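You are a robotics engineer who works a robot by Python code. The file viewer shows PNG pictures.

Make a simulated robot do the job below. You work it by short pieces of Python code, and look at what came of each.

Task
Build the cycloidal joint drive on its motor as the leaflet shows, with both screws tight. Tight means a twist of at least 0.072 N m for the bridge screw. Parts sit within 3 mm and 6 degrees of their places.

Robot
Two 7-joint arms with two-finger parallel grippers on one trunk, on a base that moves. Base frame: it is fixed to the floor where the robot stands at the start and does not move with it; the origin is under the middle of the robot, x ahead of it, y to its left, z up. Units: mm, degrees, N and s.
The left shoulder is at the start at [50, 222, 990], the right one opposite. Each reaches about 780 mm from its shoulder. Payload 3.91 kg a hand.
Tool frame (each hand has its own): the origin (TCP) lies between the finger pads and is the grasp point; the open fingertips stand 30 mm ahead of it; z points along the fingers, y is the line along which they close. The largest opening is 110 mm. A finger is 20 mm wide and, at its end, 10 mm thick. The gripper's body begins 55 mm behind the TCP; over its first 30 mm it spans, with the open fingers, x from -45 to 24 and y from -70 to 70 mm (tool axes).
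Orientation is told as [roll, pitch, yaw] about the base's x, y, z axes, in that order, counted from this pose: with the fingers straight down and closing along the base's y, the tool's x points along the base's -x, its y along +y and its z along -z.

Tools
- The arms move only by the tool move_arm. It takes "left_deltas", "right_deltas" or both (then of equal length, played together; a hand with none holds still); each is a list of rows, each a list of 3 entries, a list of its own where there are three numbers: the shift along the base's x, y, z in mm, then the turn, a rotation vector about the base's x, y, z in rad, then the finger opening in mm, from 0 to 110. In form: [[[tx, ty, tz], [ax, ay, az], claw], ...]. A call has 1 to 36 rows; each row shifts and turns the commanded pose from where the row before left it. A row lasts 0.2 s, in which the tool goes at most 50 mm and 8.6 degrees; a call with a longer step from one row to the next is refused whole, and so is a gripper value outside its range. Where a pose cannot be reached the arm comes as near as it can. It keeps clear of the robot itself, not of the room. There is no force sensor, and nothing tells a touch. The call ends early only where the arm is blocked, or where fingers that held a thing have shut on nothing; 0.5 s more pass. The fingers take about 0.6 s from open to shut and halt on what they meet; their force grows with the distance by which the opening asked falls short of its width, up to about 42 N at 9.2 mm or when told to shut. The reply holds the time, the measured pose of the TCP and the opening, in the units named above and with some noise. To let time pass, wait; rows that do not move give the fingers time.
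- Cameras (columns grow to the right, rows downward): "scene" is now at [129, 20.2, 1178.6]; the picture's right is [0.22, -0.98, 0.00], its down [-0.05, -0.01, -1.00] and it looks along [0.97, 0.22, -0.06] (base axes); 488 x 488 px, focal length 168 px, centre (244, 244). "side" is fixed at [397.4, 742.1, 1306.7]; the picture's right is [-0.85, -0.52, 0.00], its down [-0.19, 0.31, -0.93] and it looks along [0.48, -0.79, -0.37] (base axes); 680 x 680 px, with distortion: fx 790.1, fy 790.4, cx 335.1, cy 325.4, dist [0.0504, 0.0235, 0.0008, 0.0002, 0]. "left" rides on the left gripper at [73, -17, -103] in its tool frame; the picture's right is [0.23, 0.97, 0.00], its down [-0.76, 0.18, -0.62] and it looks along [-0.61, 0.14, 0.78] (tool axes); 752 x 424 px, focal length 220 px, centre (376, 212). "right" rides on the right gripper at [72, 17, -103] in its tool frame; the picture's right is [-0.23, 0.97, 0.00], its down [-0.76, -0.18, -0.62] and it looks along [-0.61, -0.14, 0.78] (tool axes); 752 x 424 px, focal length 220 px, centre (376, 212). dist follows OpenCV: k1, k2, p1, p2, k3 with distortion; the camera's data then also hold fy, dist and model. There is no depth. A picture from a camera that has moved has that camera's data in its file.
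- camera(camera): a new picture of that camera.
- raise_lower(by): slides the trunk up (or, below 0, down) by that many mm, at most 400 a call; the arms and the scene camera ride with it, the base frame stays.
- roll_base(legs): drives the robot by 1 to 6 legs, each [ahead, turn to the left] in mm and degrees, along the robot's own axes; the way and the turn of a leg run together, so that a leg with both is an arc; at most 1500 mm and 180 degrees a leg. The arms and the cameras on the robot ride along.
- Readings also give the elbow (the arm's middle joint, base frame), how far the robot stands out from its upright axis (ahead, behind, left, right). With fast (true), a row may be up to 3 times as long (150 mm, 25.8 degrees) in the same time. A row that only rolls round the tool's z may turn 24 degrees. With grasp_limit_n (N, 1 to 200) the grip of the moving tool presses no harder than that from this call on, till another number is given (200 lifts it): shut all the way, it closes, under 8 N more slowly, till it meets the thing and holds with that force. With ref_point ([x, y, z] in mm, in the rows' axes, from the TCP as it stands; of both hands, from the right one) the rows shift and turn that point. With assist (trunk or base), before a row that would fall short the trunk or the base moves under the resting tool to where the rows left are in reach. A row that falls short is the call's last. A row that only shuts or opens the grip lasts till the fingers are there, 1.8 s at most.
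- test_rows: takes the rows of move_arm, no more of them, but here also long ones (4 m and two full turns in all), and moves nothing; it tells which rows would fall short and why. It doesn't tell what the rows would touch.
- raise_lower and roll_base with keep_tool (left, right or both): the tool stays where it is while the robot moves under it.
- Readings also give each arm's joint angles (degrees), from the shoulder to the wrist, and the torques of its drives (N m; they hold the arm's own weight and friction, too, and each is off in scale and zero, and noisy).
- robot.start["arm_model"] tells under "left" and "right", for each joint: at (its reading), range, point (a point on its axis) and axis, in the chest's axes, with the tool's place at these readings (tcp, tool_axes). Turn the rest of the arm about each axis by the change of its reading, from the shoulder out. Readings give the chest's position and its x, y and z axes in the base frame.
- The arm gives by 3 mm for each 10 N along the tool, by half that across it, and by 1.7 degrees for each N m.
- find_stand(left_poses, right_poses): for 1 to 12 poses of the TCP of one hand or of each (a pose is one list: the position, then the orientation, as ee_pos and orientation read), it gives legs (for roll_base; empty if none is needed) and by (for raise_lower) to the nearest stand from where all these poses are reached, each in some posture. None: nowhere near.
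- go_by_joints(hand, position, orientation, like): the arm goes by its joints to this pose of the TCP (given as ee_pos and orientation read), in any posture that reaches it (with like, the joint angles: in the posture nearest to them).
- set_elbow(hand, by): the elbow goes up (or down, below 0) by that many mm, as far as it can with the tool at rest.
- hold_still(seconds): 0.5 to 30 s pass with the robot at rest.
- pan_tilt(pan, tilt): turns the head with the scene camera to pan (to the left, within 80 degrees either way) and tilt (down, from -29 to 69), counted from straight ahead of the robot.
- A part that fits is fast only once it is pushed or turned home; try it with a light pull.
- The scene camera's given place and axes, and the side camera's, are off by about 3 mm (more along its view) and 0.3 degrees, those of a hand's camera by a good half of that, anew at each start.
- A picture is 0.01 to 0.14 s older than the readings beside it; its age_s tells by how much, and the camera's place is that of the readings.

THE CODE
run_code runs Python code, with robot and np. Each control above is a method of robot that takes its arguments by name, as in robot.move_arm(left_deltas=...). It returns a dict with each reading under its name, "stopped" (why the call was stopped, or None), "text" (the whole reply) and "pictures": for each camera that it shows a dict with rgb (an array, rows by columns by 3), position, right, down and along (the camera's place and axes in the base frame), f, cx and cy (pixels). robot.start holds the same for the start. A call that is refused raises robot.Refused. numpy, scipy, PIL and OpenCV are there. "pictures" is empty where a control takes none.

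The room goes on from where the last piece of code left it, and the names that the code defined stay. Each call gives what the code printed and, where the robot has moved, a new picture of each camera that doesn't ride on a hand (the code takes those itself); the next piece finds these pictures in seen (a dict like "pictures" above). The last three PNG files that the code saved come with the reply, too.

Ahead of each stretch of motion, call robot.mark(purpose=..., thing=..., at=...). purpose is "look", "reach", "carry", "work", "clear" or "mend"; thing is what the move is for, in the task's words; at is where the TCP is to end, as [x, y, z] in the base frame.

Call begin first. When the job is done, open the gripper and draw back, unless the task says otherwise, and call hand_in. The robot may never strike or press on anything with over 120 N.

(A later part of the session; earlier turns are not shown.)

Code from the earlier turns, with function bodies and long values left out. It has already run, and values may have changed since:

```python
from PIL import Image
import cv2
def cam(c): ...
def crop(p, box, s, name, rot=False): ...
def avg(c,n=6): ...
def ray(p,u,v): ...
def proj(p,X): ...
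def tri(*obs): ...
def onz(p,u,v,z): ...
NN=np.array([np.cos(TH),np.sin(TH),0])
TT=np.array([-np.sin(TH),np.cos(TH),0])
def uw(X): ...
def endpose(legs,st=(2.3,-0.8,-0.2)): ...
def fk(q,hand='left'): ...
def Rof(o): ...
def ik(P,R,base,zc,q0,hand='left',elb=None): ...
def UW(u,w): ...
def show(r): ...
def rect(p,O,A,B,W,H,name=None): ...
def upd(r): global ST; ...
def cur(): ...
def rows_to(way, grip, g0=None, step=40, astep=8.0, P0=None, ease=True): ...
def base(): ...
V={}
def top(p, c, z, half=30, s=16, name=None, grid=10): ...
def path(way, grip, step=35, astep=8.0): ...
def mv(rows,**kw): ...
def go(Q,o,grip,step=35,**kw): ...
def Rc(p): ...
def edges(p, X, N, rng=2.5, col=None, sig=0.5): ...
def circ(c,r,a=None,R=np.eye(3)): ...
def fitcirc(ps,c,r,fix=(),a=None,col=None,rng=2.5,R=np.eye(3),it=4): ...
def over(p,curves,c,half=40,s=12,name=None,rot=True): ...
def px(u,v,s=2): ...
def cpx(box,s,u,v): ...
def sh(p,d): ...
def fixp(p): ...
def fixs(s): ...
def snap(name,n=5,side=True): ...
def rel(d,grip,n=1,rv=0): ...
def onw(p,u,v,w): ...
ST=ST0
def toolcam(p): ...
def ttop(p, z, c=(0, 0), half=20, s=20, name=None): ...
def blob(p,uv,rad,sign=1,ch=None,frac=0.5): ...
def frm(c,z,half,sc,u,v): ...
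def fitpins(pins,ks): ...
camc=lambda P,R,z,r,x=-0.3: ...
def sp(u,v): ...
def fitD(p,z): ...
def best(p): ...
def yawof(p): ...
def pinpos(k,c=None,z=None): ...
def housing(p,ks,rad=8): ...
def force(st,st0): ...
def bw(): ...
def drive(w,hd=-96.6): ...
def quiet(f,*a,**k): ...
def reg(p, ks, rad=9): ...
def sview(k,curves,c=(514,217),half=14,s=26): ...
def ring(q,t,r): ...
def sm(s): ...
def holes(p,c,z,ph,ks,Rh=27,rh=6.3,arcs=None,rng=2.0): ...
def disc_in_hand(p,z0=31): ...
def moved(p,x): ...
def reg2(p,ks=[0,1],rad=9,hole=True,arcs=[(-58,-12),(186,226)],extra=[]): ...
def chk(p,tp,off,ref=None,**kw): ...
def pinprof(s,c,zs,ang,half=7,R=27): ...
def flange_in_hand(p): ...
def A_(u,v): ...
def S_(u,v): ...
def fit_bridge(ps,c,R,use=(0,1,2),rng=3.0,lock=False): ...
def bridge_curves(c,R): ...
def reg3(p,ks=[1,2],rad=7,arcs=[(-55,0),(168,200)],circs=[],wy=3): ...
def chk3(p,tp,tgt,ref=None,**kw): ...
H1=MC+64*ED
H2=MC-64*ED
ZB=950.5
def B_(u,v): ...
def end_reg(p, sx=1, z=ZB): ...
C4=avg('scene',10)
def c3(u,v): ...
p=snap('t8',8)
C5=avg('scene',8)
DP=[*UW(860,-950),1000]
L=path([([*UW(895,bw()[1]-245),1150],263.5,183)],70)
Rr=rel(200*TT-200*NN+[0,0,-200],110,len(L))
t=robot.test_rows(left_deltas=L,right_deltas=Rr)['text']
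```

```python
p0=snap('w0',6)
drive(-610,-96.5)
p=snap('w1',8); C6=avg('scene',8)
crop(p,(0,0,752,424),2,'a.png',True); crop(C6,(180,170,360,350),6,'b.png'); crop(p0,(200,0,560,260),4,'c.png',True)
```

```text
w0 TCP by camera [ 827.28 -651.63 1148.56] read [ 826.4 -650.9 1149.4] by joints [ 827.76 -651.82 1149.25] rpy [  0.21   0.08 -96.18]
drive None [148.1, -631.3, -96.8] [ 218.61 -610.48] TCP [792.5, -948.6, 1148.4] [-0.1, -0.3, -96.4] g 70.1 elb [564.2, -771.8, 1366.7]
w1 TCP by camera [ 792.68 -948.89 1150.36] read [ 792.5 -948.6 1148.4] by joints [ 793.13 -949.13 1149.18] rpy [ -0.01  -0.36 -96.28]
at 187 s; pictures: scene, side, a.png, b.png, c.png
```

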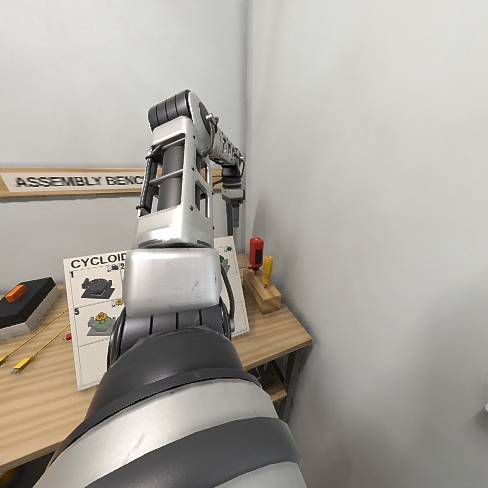

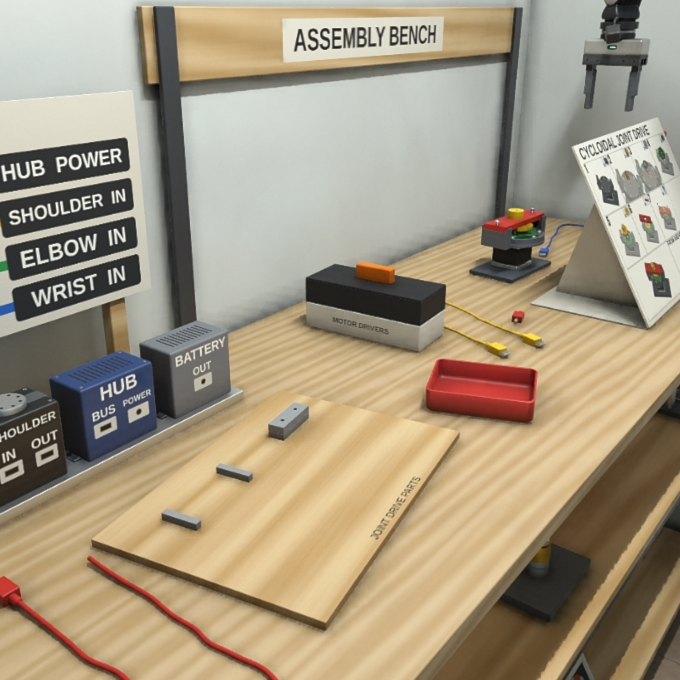

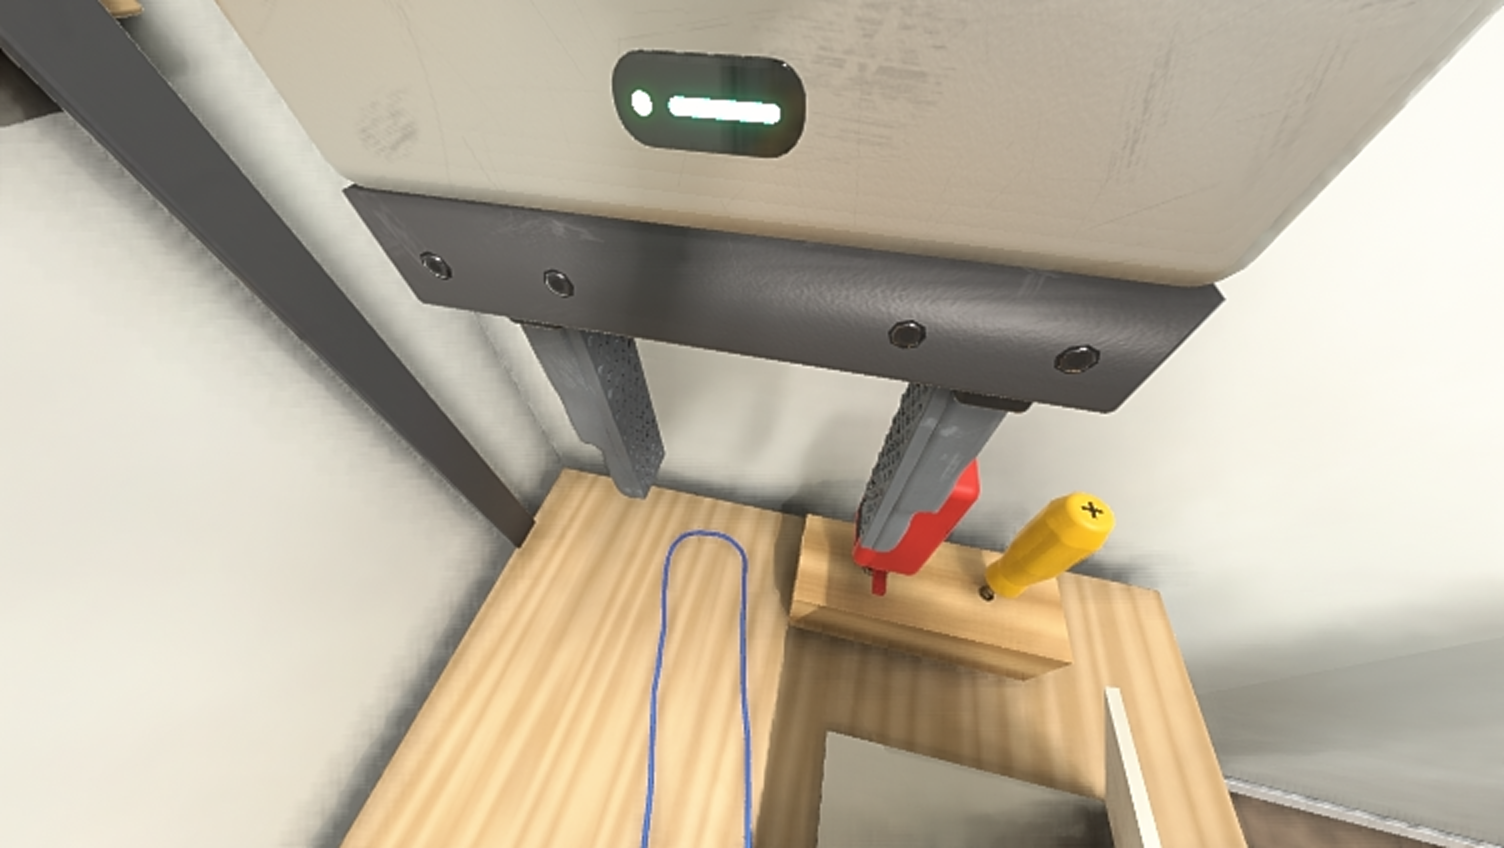

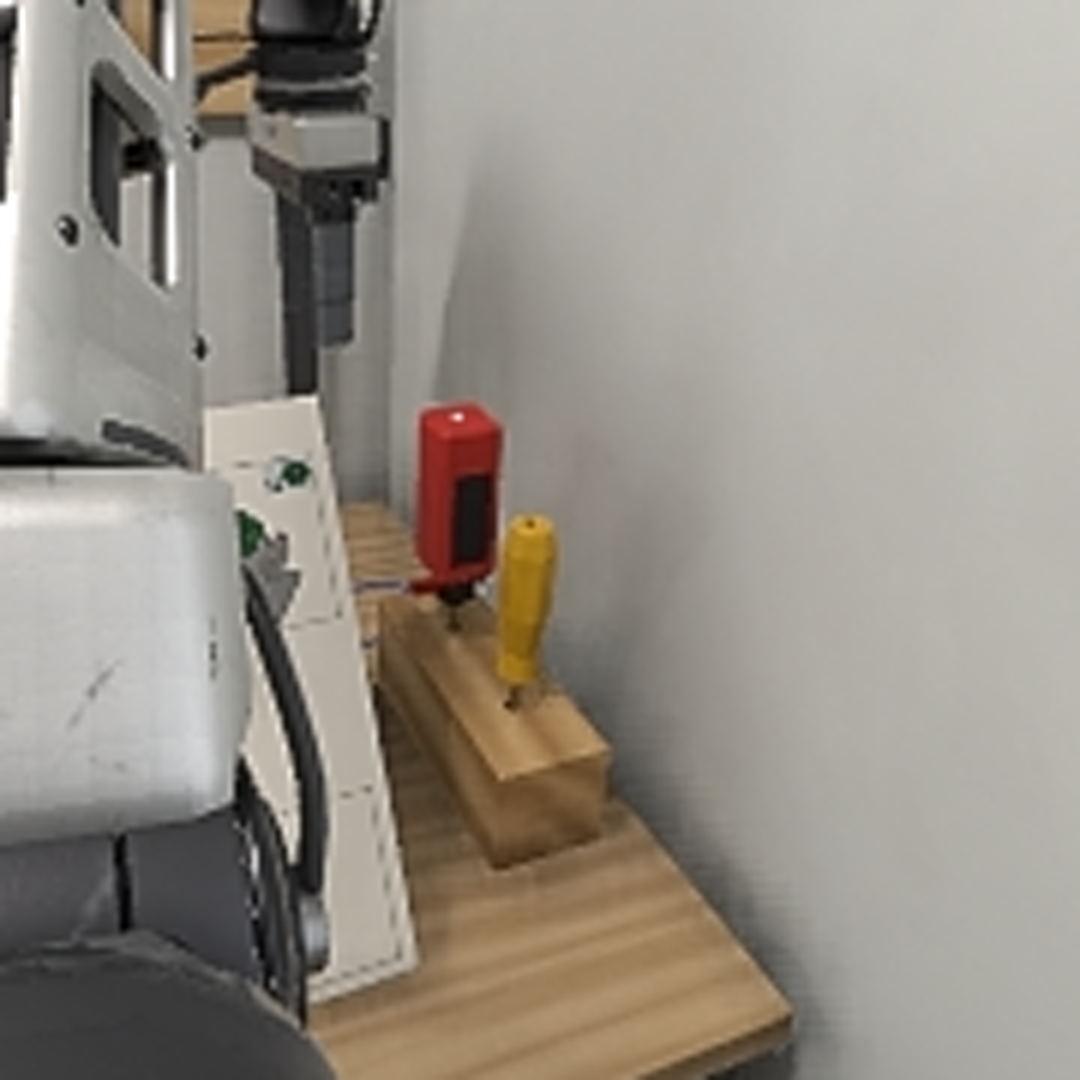

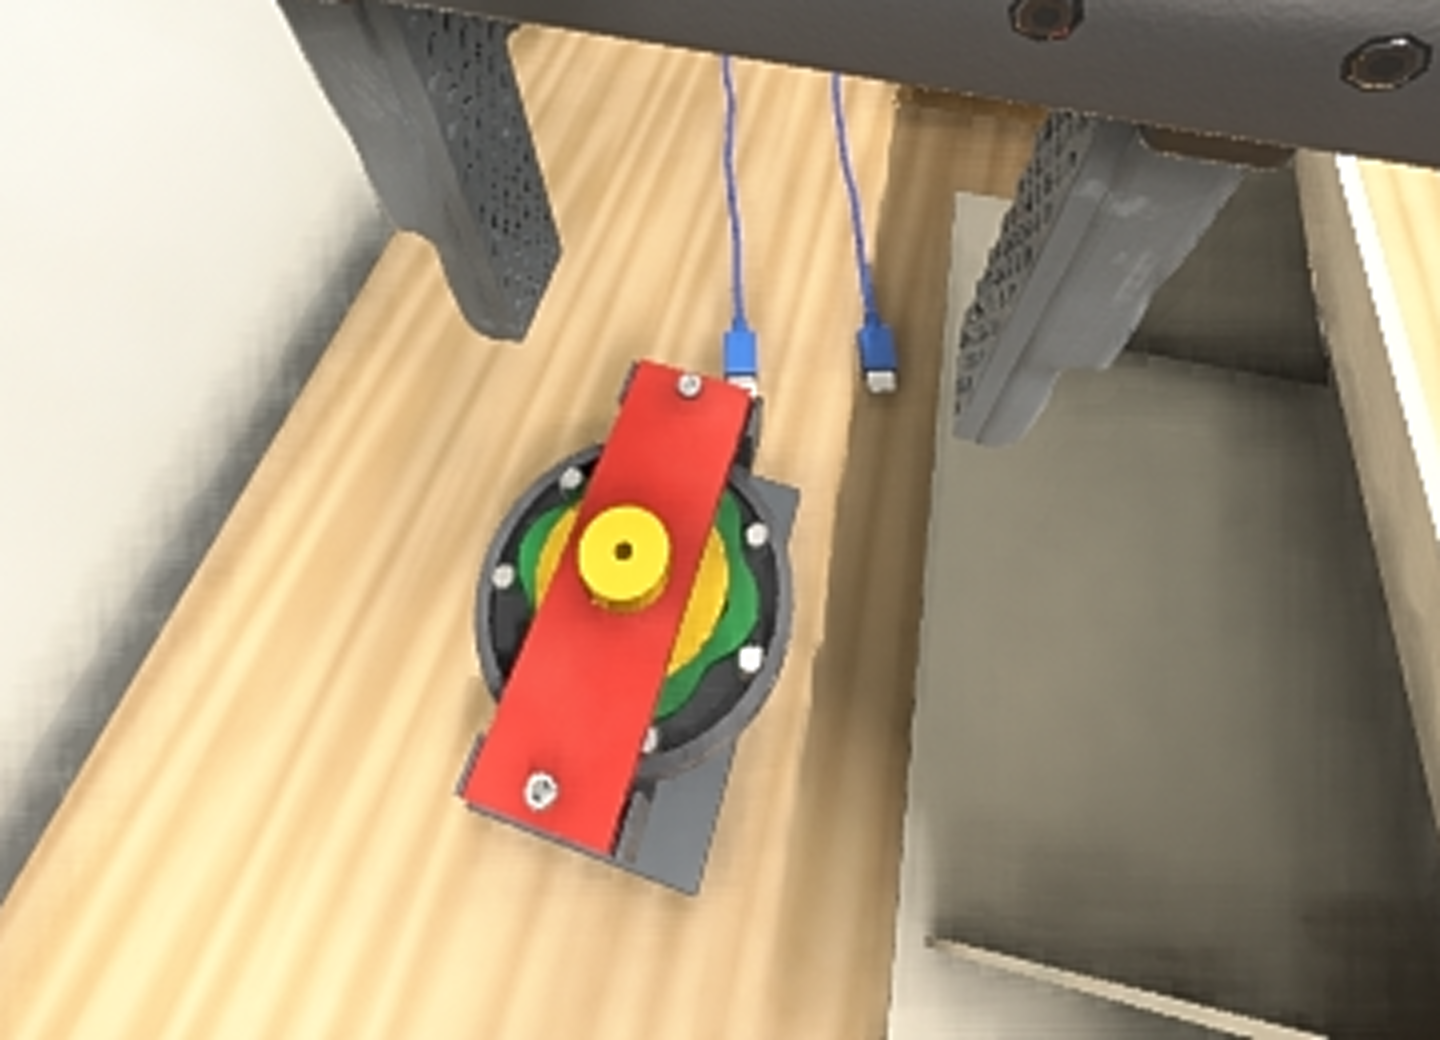

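```python
p=snap('w1b',8)
crop(p,(0,0,752,424),2,'a.png',True)
C7=avg('scene',8)
crop(C7,(180,170,340,330),6,'b.png')
Image.fromarray(p['side']['rgb']).save('c.png')
print(C7['position'],C7['along'])
```

```text
w1b TCP by camera [ 792.68 -948.89 1150.36] read [ 792.5 -948.6 1148.4] by joints [ 793.13 -949.13 1149.18] rpy [ -0.01  -0.36 -96.28]
[ 223.7 -709.9 1314.5] [ 0.81 -0.4  -0.42]
at 187 s; pictures: a.png, b.png, c.png
```

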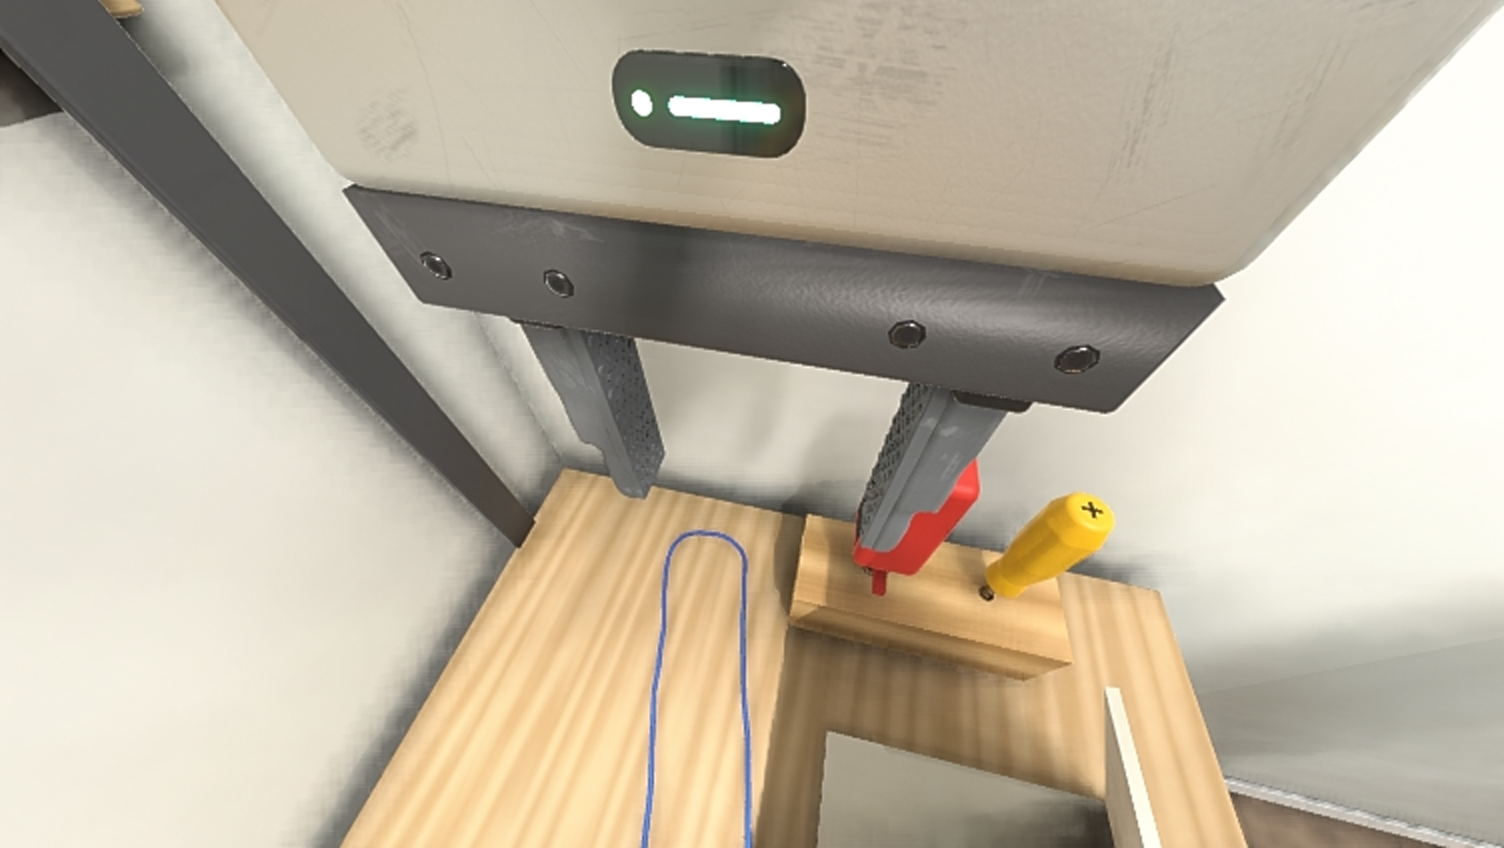

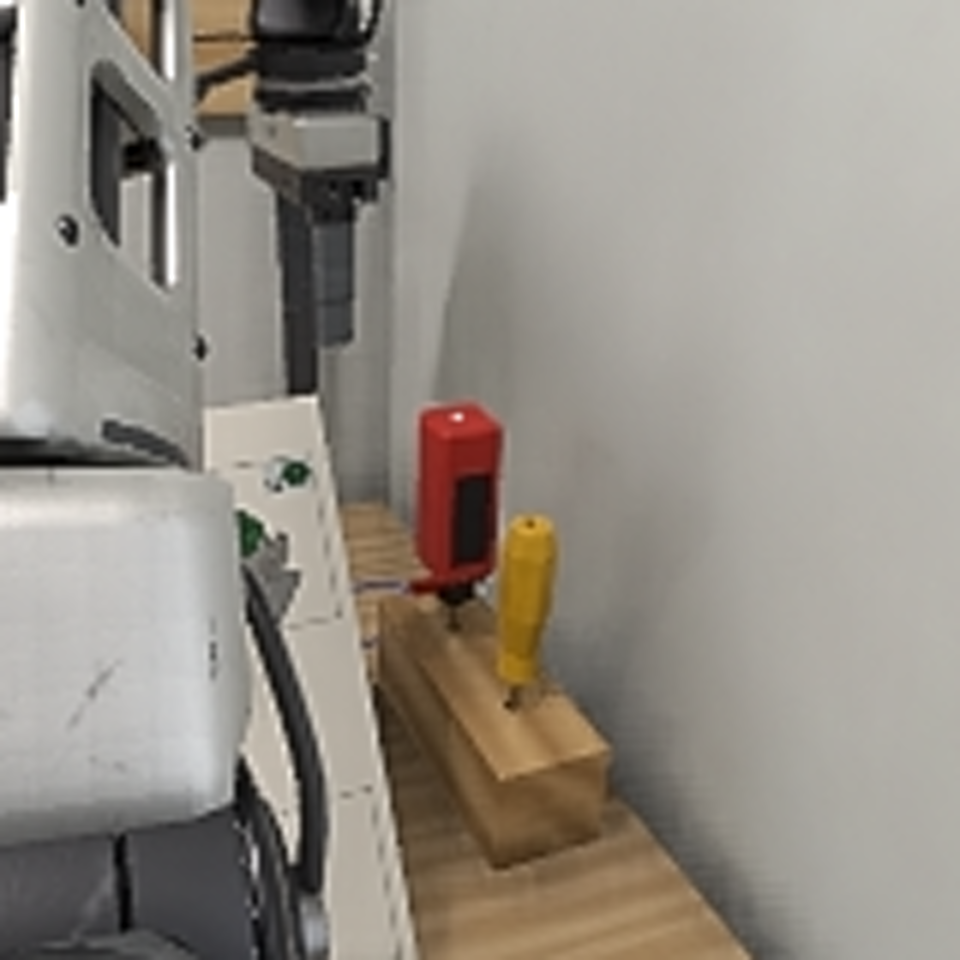

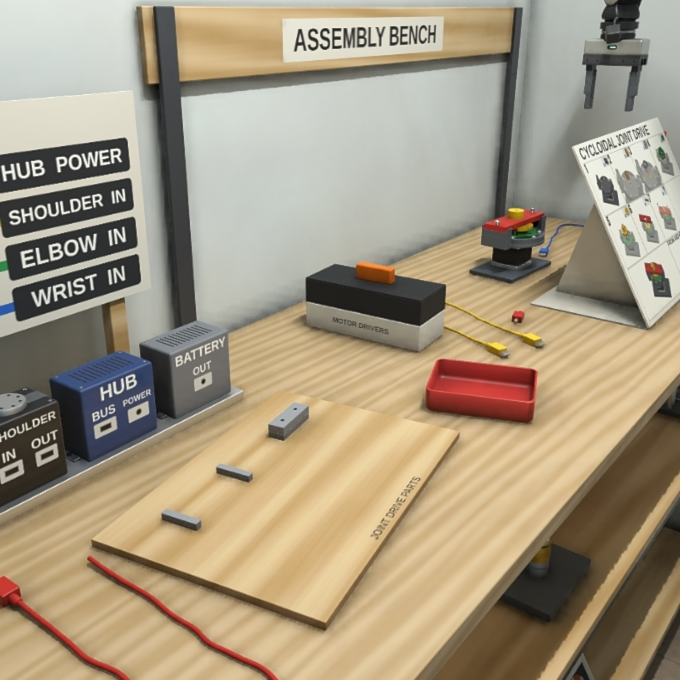

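```python
p=V['w1b']
def sc(u,v): return 180+(u+0.5)/6-0.5,170+(v+0.5)/6-0.5
for n,a,b in [('ytop',(1093,510),(531,523)),('yhole',(986,592),(513,705)),('rhole',(867,571),(454,626)),('blk near +w',(1072,662),(502,779)),('blk far +w',(789,618),(380,597))]:
    X,e=tri((p,*px(*a)),(C7,*sc(*b)))
    print(n,X.round(1),uw(X).round(1),e)
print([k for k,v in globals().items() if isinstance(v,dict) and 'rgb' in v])
crop(p,(240,100,340,210),9,'a.png',True)
```

```text
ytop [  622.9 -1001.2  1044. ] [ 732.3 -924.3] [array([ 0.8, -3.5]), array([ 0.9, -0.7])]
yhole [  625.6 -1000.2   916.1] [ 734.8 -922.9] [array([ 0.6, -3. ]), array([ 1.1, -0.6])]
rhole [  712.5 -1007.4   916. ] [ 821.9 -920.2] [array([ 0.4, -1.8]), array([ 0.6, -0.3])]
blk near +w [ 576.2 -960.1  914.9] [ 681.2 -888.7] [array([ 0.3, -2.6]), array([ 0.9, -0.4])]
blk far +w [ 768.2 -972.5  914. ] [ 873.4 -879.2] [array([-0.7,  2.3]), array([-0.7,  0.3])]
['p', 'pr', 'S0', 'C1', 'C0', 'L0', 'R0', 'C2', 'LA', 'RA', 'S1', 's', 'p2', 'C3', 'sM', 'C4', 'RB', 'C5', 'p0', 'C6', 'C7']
at 187 s; pictures: a.png
```

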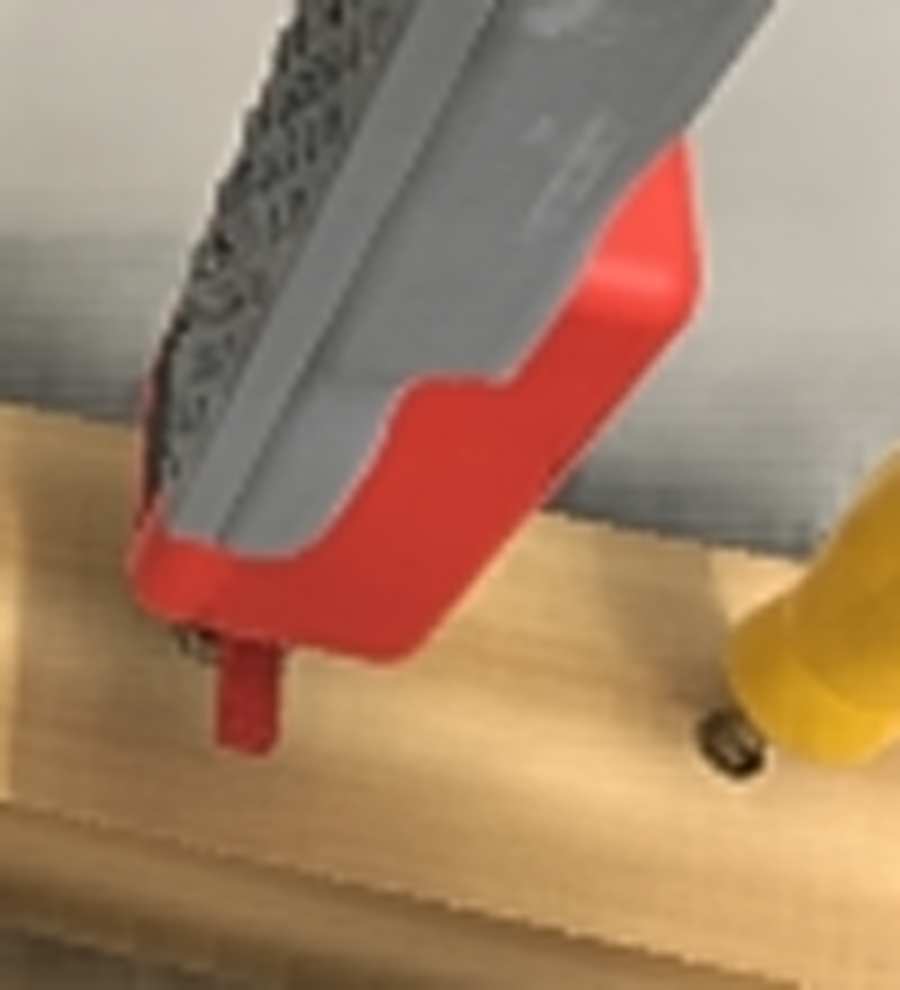

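```python
for k in ['C0','C1','C2','C3','C4','C5','C6','RA','RB','LA']:
    q=globals()[k]; print(k,np.round(q['position']),np.round(q['along'],2),proj(q,[712.5,-1007.4,1000]).round(0))
s=avg('side',10)
crop(s,(560,100,680,340),5,'a.png')
Image.fromarray(cv2.resize(C4['rgb'],None,fx=2,fy=2,interpolation=cv2.INTER_CUBIC)).save('b.png')
Image.fromarray(cv2.resize(C5['rgb'],None,fx=2,fy=2,interpolation=cv2.INTER_CUBIC)).save('c.png')
```

```text
C0 [ 129.   20. 1179.] [ 0.97  0.22 -0.06] [[784. 320.]]
C1 [ 121.  -46. 1151.] [ 0.81 -0.47 -0.34] [[336. 211.]]
C2 [  77.  -53. 1091.] [ 0.27 -0.38 -0.88] [[251. -19.]]
C3 [ 254. -451. 1314.] [ 0.81 -0.41 -0.42] [[310. 245.]]
C4 [ 252. -494. 1315.] [ 0.81 -0.4  -0.42] [[305. 248.]]
C5 [ 258. -411. 1315.] [ 0.81 -0.41 -0.42] [[318. 244.]]
C6 [ 224. -710. 1314.] [ 0.81 -0.4  -0.42] [[257. 256.]]
RA [  88. -374. 1394.] [-0.21 -0.59 -0.78] [[701. 232.]]
RB [  45. -790. 1394.] [-0.21 -0.59 -0.78] [[895.  21.]]
LA [ 468. -435. 1348.] [ 0.07 -0.62 -0.78] [[438. 297.]]
at 187 s; pictures: a.png, b.png, c.png
```

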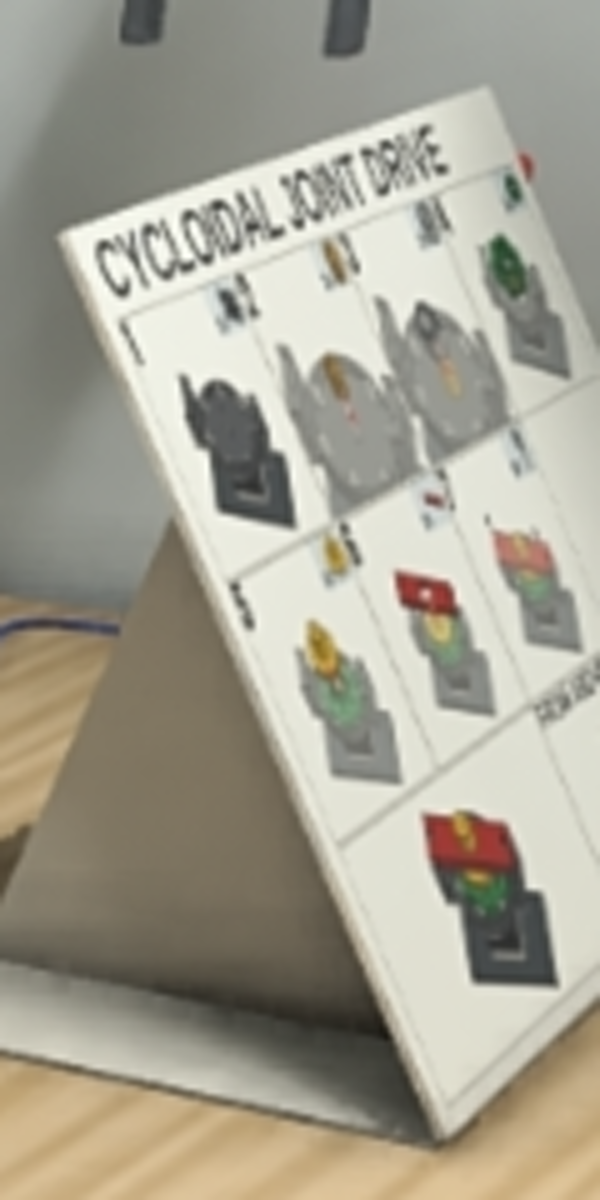

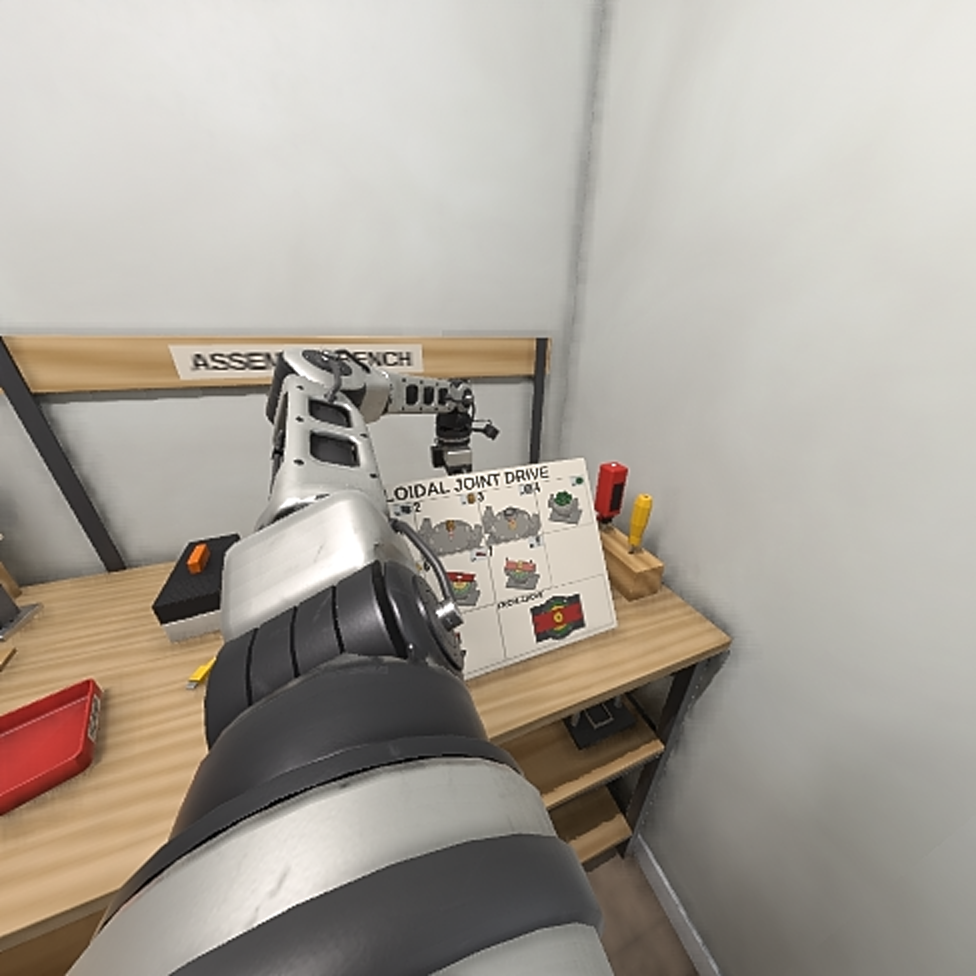

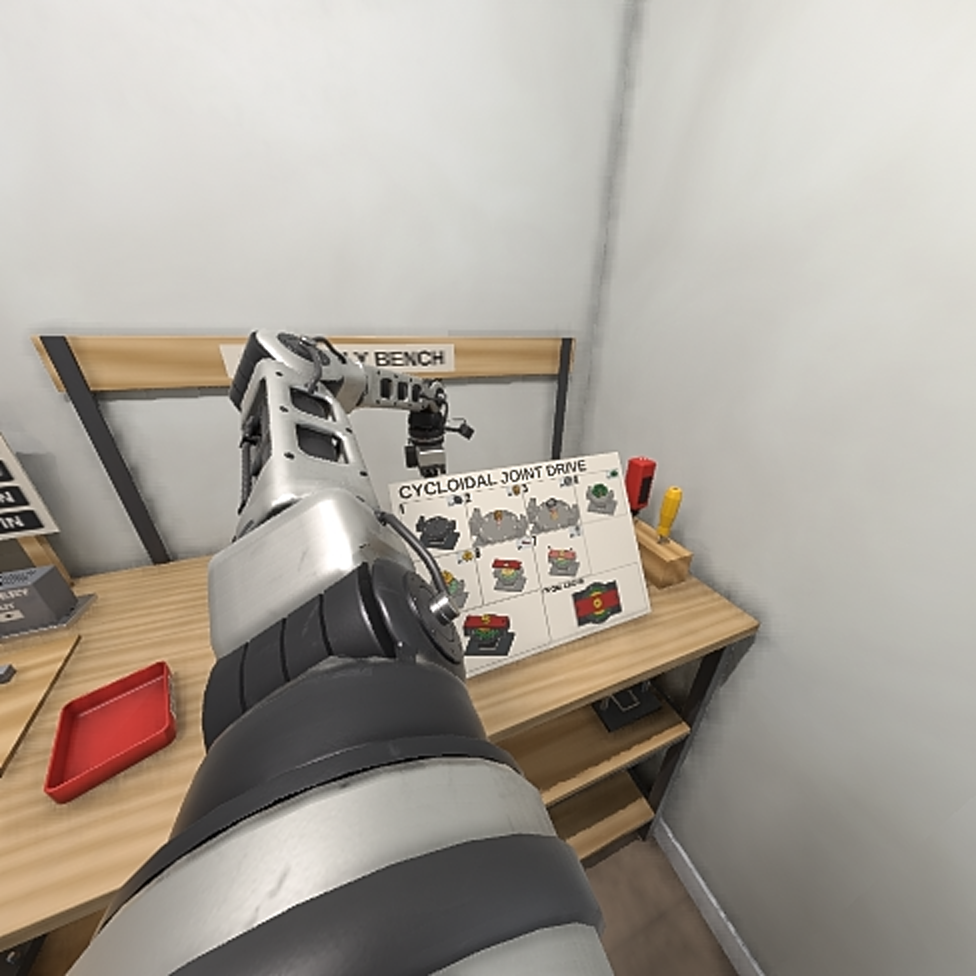

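```python
p=V['w1b']
box=(240,100,340,210)
RH=np.array([712.5,-1007.4])
def zat(q,u,v,xy):
    o,d=ray(q,u,v); t=((np.array(xy)-o[:2])@d[:2])/(d[:2]@d[:2]); return o+t*d
for n,a in [('top',(458,416)),('body bottom',(457,575)),('chuck bottom',(455,603)),('hole',(454,626))]:
    print(n,zat(C7,*sc(*a),RH).round(1))
for n,a in [('pad top',(473,478)),('pad bottom',(469,561))]:
    print(n,zat(C7,*sc(*a),RH-20*NN[:2]).round(1))
for n,a,z in [('rhole',(203,632),915),('yhole',(733,742),915),('topcorner',(700,300),1068),('topcorner2',(683,135),1068),('botcorner',(405,657),955),('botcorner2',(135,595),955),('tab',(247,752),948)]:
    X=onz(p,*cpx(box,9,*a),z); print(n,X.round(1),uw(X).round(1))
for a in [(807,516),(789,618),(1072,662)]:
    X=onz(p,*px(*a),915); print(X.round(1),uw(X).round(1))
for a in [(565,468),(1160,592),(1025,680)]:
    X=onz(p,*px(*a),850); print(X.round(1),uw(X).round(1))
top(p,(690,-1000),915,150,3,'a.png',grid=50)
crop(C7,(236,225,286,300),14,'b.png')
crop(C4,(286,220,336,295),14,'c.png')
```

```text
top [  714.7 -1003.7  1070.1]
body bottom [  713.3 -1006.1   955.2]
chuck bottom [  713.6 -1005.5   933. ]
hole [  713.7 -1005.4   914.4]
pad top [  693.8 -1003.3  1036.8]
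pad bottom [  694.  -1003.    977.4]
rhole [  709.7 -1012.9   915. ] [ 819.8 -926. ]
yhole [  622.7 -1004.5   915. ] [ 732.5 -927.6]
topcorner [ 690.3 -992.5 1068. ] [ 798.2 -908. ]
topcorner2 [  687.9 -1014.1  1068. ] [ 798.2 -929.7]
botcorner [ 688.6 -996.2  955. ] [ 796.9 -911.9]
botcorner2 [  728.8 -1001.1   955. ] [ 837.5 -912.1]
tab [ 711.4 -981.6  948. ] [ 818.  -894.7]
[  759.5 -1052.    915. ] [ 873.7 -959.3]
[ 769.1 -968.9  915. ] [ 873.9 -875.6]
[ 574.8 -963.5  915. ] [ 680.2 -892.3]
[ 1017.4 -1112.2   850. ] [1136.8 -989.9]
[  436.8 -1049.    850. ] [ 552.8 -992.8]
[ 575.7 -962.7  850. ] [ 681.  -891.3]
at 187 s; pictures: a.png, b.png, c.png
```

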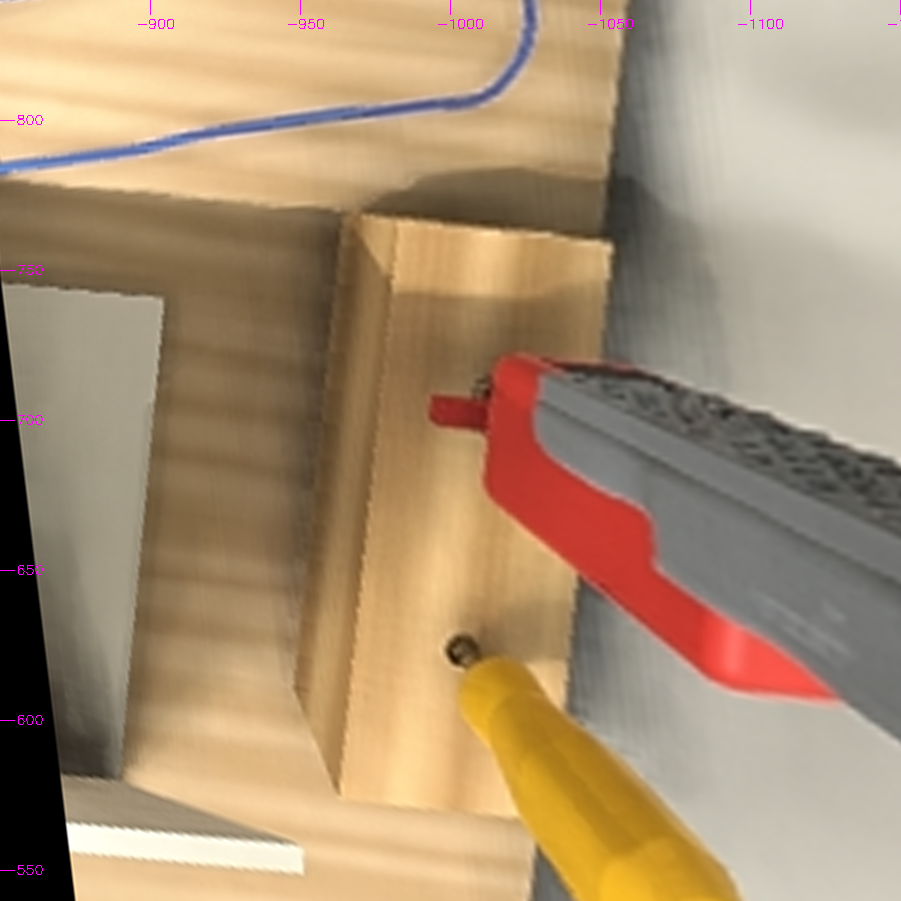

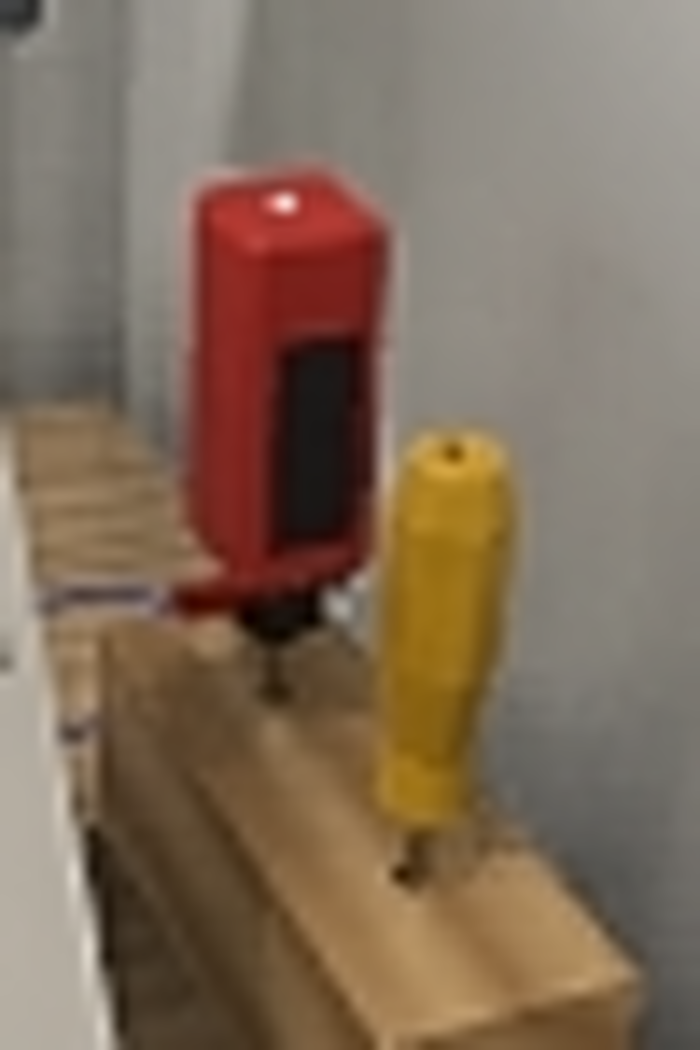

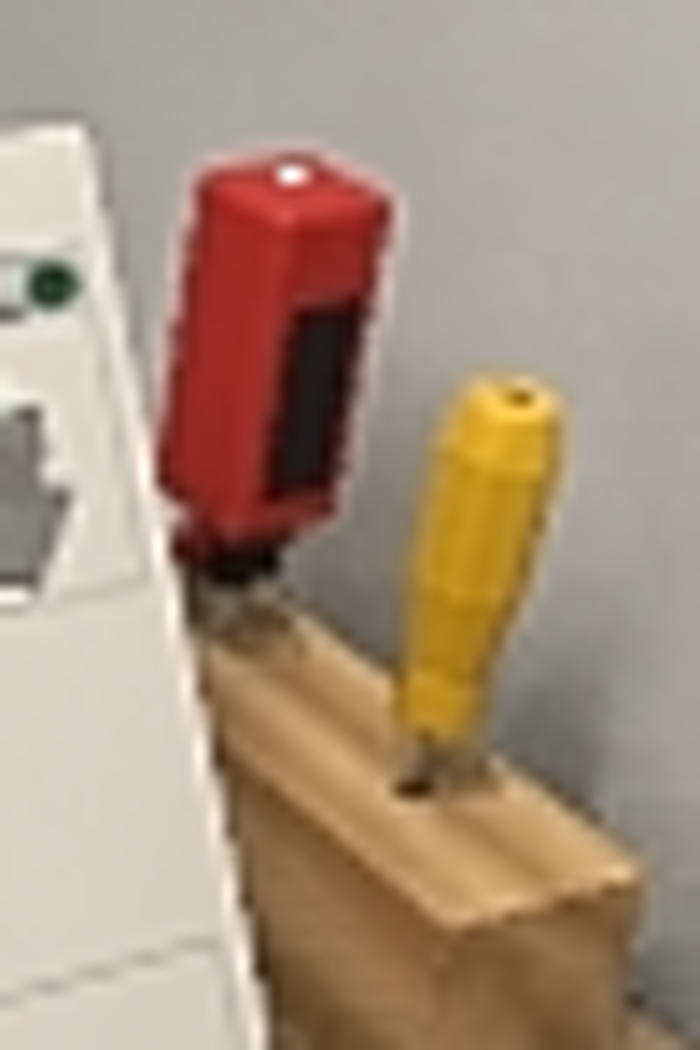

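```python
p=V['w1b']
X,e=tri((p,*px(1113,689)),(C7,*sc(317,398))); print('leaf corner',X.round(1),uw(X).round(1),e)
X,e=tri((p,*px(1113,689)),(C7,*sc(317,398)),(p['side'],560+488/5-0.5,100+88/5-0.5)); print('leaf corner',X.round(1),uw(X).round(1),e)
print('cam',p['position'],uw(p['position']))
print('side TCP',proj(p['side'],best(p)),'cam',proj(p['side'],p['position']))
print([ (j['range']) for j in robot.start['arm_model']['left']['joints']] if 'joints' in robot.start['arm_model']['left'] else robot.start['arm_model']['left'])
for k in V:
    if 'side' in V[k]: print(k,np.round(V[k]['P']),np.round(V[k]['o']),proj(V[k]['side'],V[k]['position']).round(0),end=' | ')
crop(p['side'],(560,0,680,130),7,'a.png')
```

```text
leaf corner [ 689.5 -903.2 1110.8] [ 787.4 -819.3] [array([ 0.5, -6. ]), array([ 0.9, -0.4])]
leaf corner [ 689.8 -903.1 1112.1] [ 787.6 -819.2] [array([-0.6, -5.8]), array([ 0.8, -0.8]), array([-0.1,  0.8])]
cam [ 785.37 -874.7  1251.9 ] [ 879.34 -780.17]
side TCP [[609.76  93.17]] cam [[611.46  39.13]]
{'at': [129.59, 42.11, -102.31, 65.71, -68.82, 115.16, -154.78], 'range': [[-66.0, 170.0], [-23.0, 147.0], [-147.0, 147.0], [2.0, 144.0], [-164.0, 164.0], [-115.0, 115.0], [-172.0, 172.0]], 'point': [[50.0, 157.8, 0.0], [50.0, 222.2, 0.0], [101.0, 282.1, 42.2], [233.0, 407.3, 145.8], [313.6, 390.0, 191.5], [474.0, 314.6, 274.8], [474.0, 314.6, 219.8]], 'axis': [[0.0, -1.0, 0.0], [-0.6373, 0.0, 0.7706], [-0.5717, -0.6705, -0.4728], [0.5125, 0.1582, -0.844], [-0.8192, 0.3849, -0.4253], [0.4253, 0.905, -0.0002], [0.0, 0.0002, 1.0]], 'slides': [False, False, False, False, False, False, False], 'tcp': [474.0, 314.6, 84.8], 'tool_axes': [[-1.0, -0.0009, 0.0], [-0.0009, 1.0, -0.0002], [0.0, -0.0002, -1.0]]}
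a1 [ 860.  110. 1070.] [0. 0. 0.] [[342. 164.]] | a2 [889.  98. 960.] [ 0.  0. -0.] [[322. 266.]] | a3 [896.  93. 910.] [0. 0. 0.] [[318. 308.]] | a4 [896.  95. 892.] [0. 0. 0.] [[319. 324.]] | a5 [ 922.   23. 1006.] [  0.  -0. 102.] [[286. 186.]] | a6 [914. -25. 906.] [-0. -0. 15.] [[363. 275.]] | a7 [913. -25. 882.] [-0. -0. 15.] [[365. 293.]] | a8 [914. -27. 900.] [-0. -0. 15.] [[364. 281.]] | a9 [ 938.  -27. 1028.] [ 0.  0. 81.] [[317. 161.]] | m1 [ 858. -673. 1028.] [ 0.  0. 81.] [[542. 112.]] | m2 [ 865. -662.  984.] [ 0.  0. 80.] [[535. 137.]] | m3 [ 865. -663.  970.] [ 0.  0. 80.] [[534. 144.]] | m4 [ 864. -660.  959.] [ 0.  0. 80.] [[533. 151.]] | m5 [ 863. -662.  949.] [ 0.  0. 80.] [[533. 156.]] | m6 [ 864. -662.  951.] [ 0. -0. 80.] [[533. 155.]] | m7 [ 863. -661.  948.] [-0.  0. 80.] [[533. 157.]] | m8 [ 864. -661.  952.] [ 0. -0. 80.] [[533. 154.]] | m9 [ 864. -662. 1020.] [-0.  0. 80.] [[537. 116.]] | b1 [880. 141. 911.] [ 0.  0. 80.] [[281. 295.]] | b2 [879. 144. 890.] [ 0.  0. 80.] [[281. 313.]] | b3 [878. 143. 916.] [ 0.  0. 80.] [[281. 292.]] | b4 [ 865. -659.  983.] [ 0.  0. 80.] [[535. 137.]] | b6 [ 863. -660.  966.] [-0.  0. 80.] [[534. 147.]] | b10 [ 863. -659.  947.] [-0.  0. 80.] [[533. 157.]] | b11 [ 863. -659. 1016.] [ 0. -0. 80.] [[537. 119.]] | d1 [778.  63. 914.] [-0. -0. 82.] [[394. 287.]] | d3 [779.  66. 920.] [ 0. -0. 83.] [[391. 283.]] | d4 [ 864. -659.  991.] [ 0.  0. 80.] [[534. 133.]] | d8 [ 866. -659. 1016.] [-0.  0. 80.] [[536. 119.]] | f1 [781. 173. 941.] [-0.  0. 96.] [[324. 290.]] | f2 [782. 170. 914.] [-0.  0. 96.] [[325. 315.]] | f3 [780. 170. 935.] [-0.  0. 96.] [[325. 296.]] | f4 [ 864. -659.  992.] [ 0.  0. 80.] [[535. 132.]] | f5 [ 865. -657.  987.] [ 0.  0. 80.] [[533. 135.]] | f8 [ 864. -656.  973.] [-0.  0. 80.] [[533. 143.]]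 | f9 [ 864. -658. 1026.] [-0.  0. 80.] [[537. 114.]] | g1 [778. 290. 914.] [-12.  -0.  29.] [[315. 395.]] | g3 [778. 288. 916.] [-12.  -0.  29.] [[317. 391.]] | g4 [ 870. -648. 1026.] [ 0. -0. 81.] [[531. 114.]] | g5 [ 865. -657. 1005.] [ 2. -0. 81.] [[533. 126.]] | g7 [ 865. -658.  984.] [ 2. -0. 80.] [[533. 137.]] | g8 [ 866. -659.  974.] [ 1. -0. 80.] [[533. 142.]] | g9 [ 864. -658. 1023.] [-0.  0. 81.] [[536. 115.]] | s1 [868.  66. 923.] [ 0. -0. 80.] [[327. 268.]] | s2 [868.  65. 907.] [ 0.  0. 80.] [[326. 282.]] | s3 [868.  64. 939.] [ 0.  0. 80.] [[326. 257.]] | s4 [ 853. -723.  997.] [-0. -0. 80.] [[552. 126.]] | s5 [ 853. -720.  990.] [-0. -0. 80.] [[552. 130.]] | s6 [ 855. -720.  986.] [-0. -0. 80.] [[551. 133.]] | s7 [ 854. -719.  980.] [-0. -0. 80.] [[551. 135.]] | s8 [ 853. -720. 1020.] [-0. -0. 80.] [[553. 113.]] | t1 [865.  97. 921.] [ 0.  0. 80.] [[314. 277.]] | t3 [866.  95. 936.] [ 0.  0. 80.] [[315. 264.]] | t4 [ 875. -594.  996.] [ 0.  0. 80.] [[517. 134.]] | t5 [ 874. -594.  993.] [ 0.  0. 80.] [[517. 136.]] | t6 [ 875. -594.  985.] [ 0.  0. 80.] [[516. 140.]] | t7 [ 876. -594.  982.] [ 0.  0. 80.] [[516. 143.]] | t8 [ 874. -594. 1023.] [ 0.  0. 80.] [[519. 119.]] | w0 [ 826. -651. 1149.] [  0.   0. -96.] [[542.  46.]] | w1 [ 792. -949. 1148.] [ -0.  -0. -96.] [[611.  39.]] | w1b [ 792. -949. 1148.] [ -0.  -0. -96.] [[611.  39.]] |
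at 187 s; pictures: a.png
```

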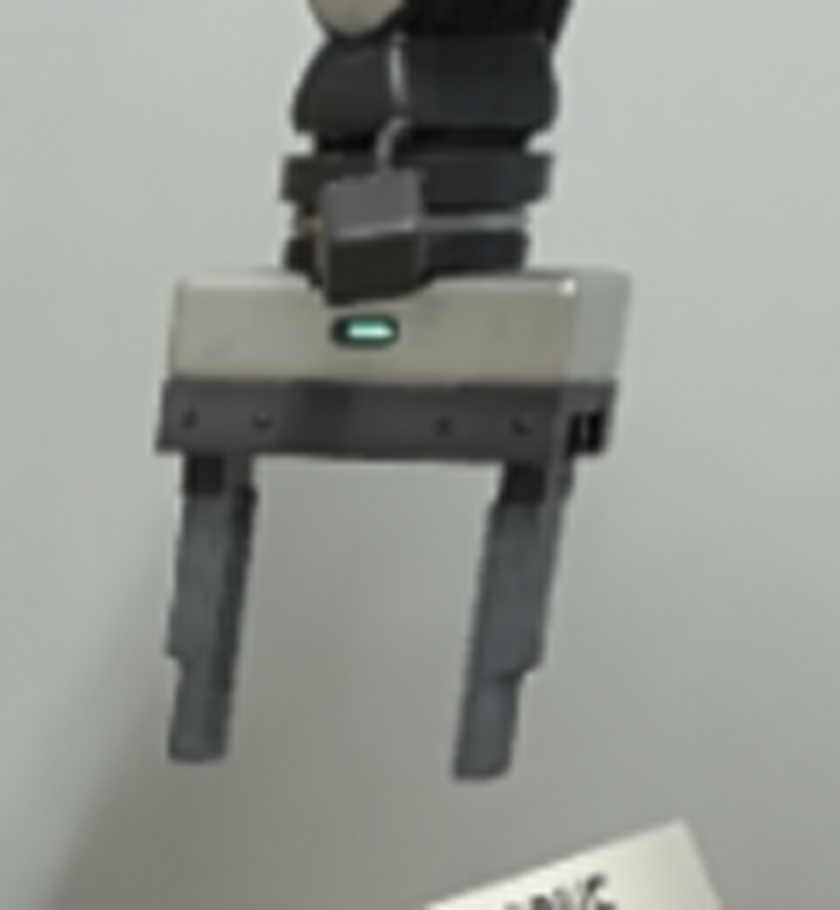

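```python
RH=np.array([709.5,-1011.0])
rows=path([((RH[0],RH[1],1112),-96.5)],70,30)
full=rows+rel([0,0,-88],70,3)+rel([0,0,180],70,5)
print(robot.test_rows(left_deltas=full)['text'])
```

```text
every row is in reach
at 187 s; pictures: scene, side
```

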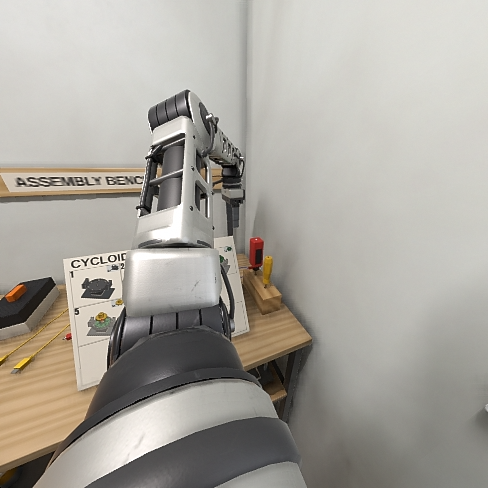

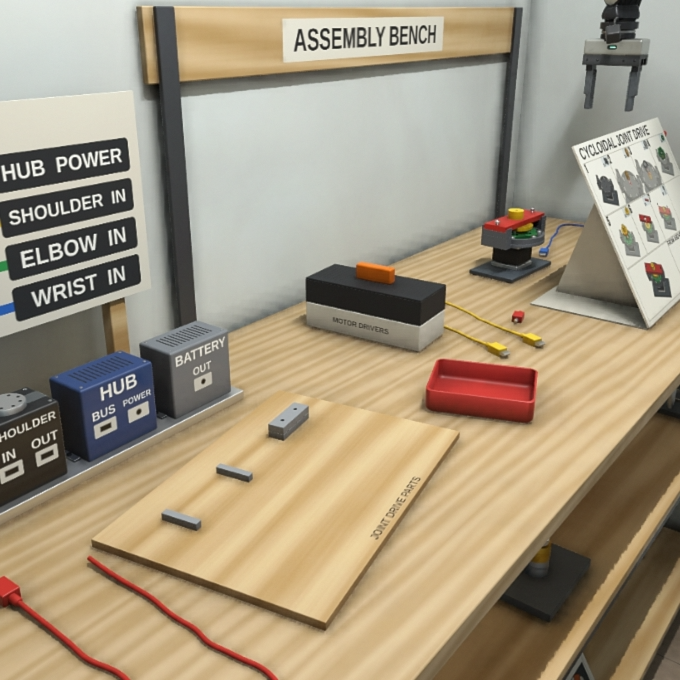

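```python
robot.mark(purpose='reach',thing='power screwdriver',at=[709.5,-1011.0,1024])
mv(rows)
p=snap('w2',8)
crop(p,(0,0,752,424),2,'a.png',True)
crop(p,(320,60,440,200),7,'b.png',True)
C8=avg('scene',6); crop(C8,(210,170,330,300),7,'c.png')
```

```text
stop: None t 187.9 P [709.3, -1011.8, 1113.3] o [0.1, -0.1, -96.3] g 70.1 
   q [-7.4, 137.9, -34.0, 76.4, -30.2, 72.9, 144.3] tq [5.02, 10.65, 3.08, -3.71, 0.12, 0.18, -0.09] elb [562.0, -775.0, 1367.1] chest [147.2, -628.4, 1160.4]
w2 TCP by camera [  711.06 -1011.14  1112.8 ] read [  709.3 -1011.8  1113.3] by joints [  710.38 -1010.58  1112.23] rpy [  0.22  -0.03 -96.28]
at 188 s; pictures: scene, side, a.png, b.png, c.png
```

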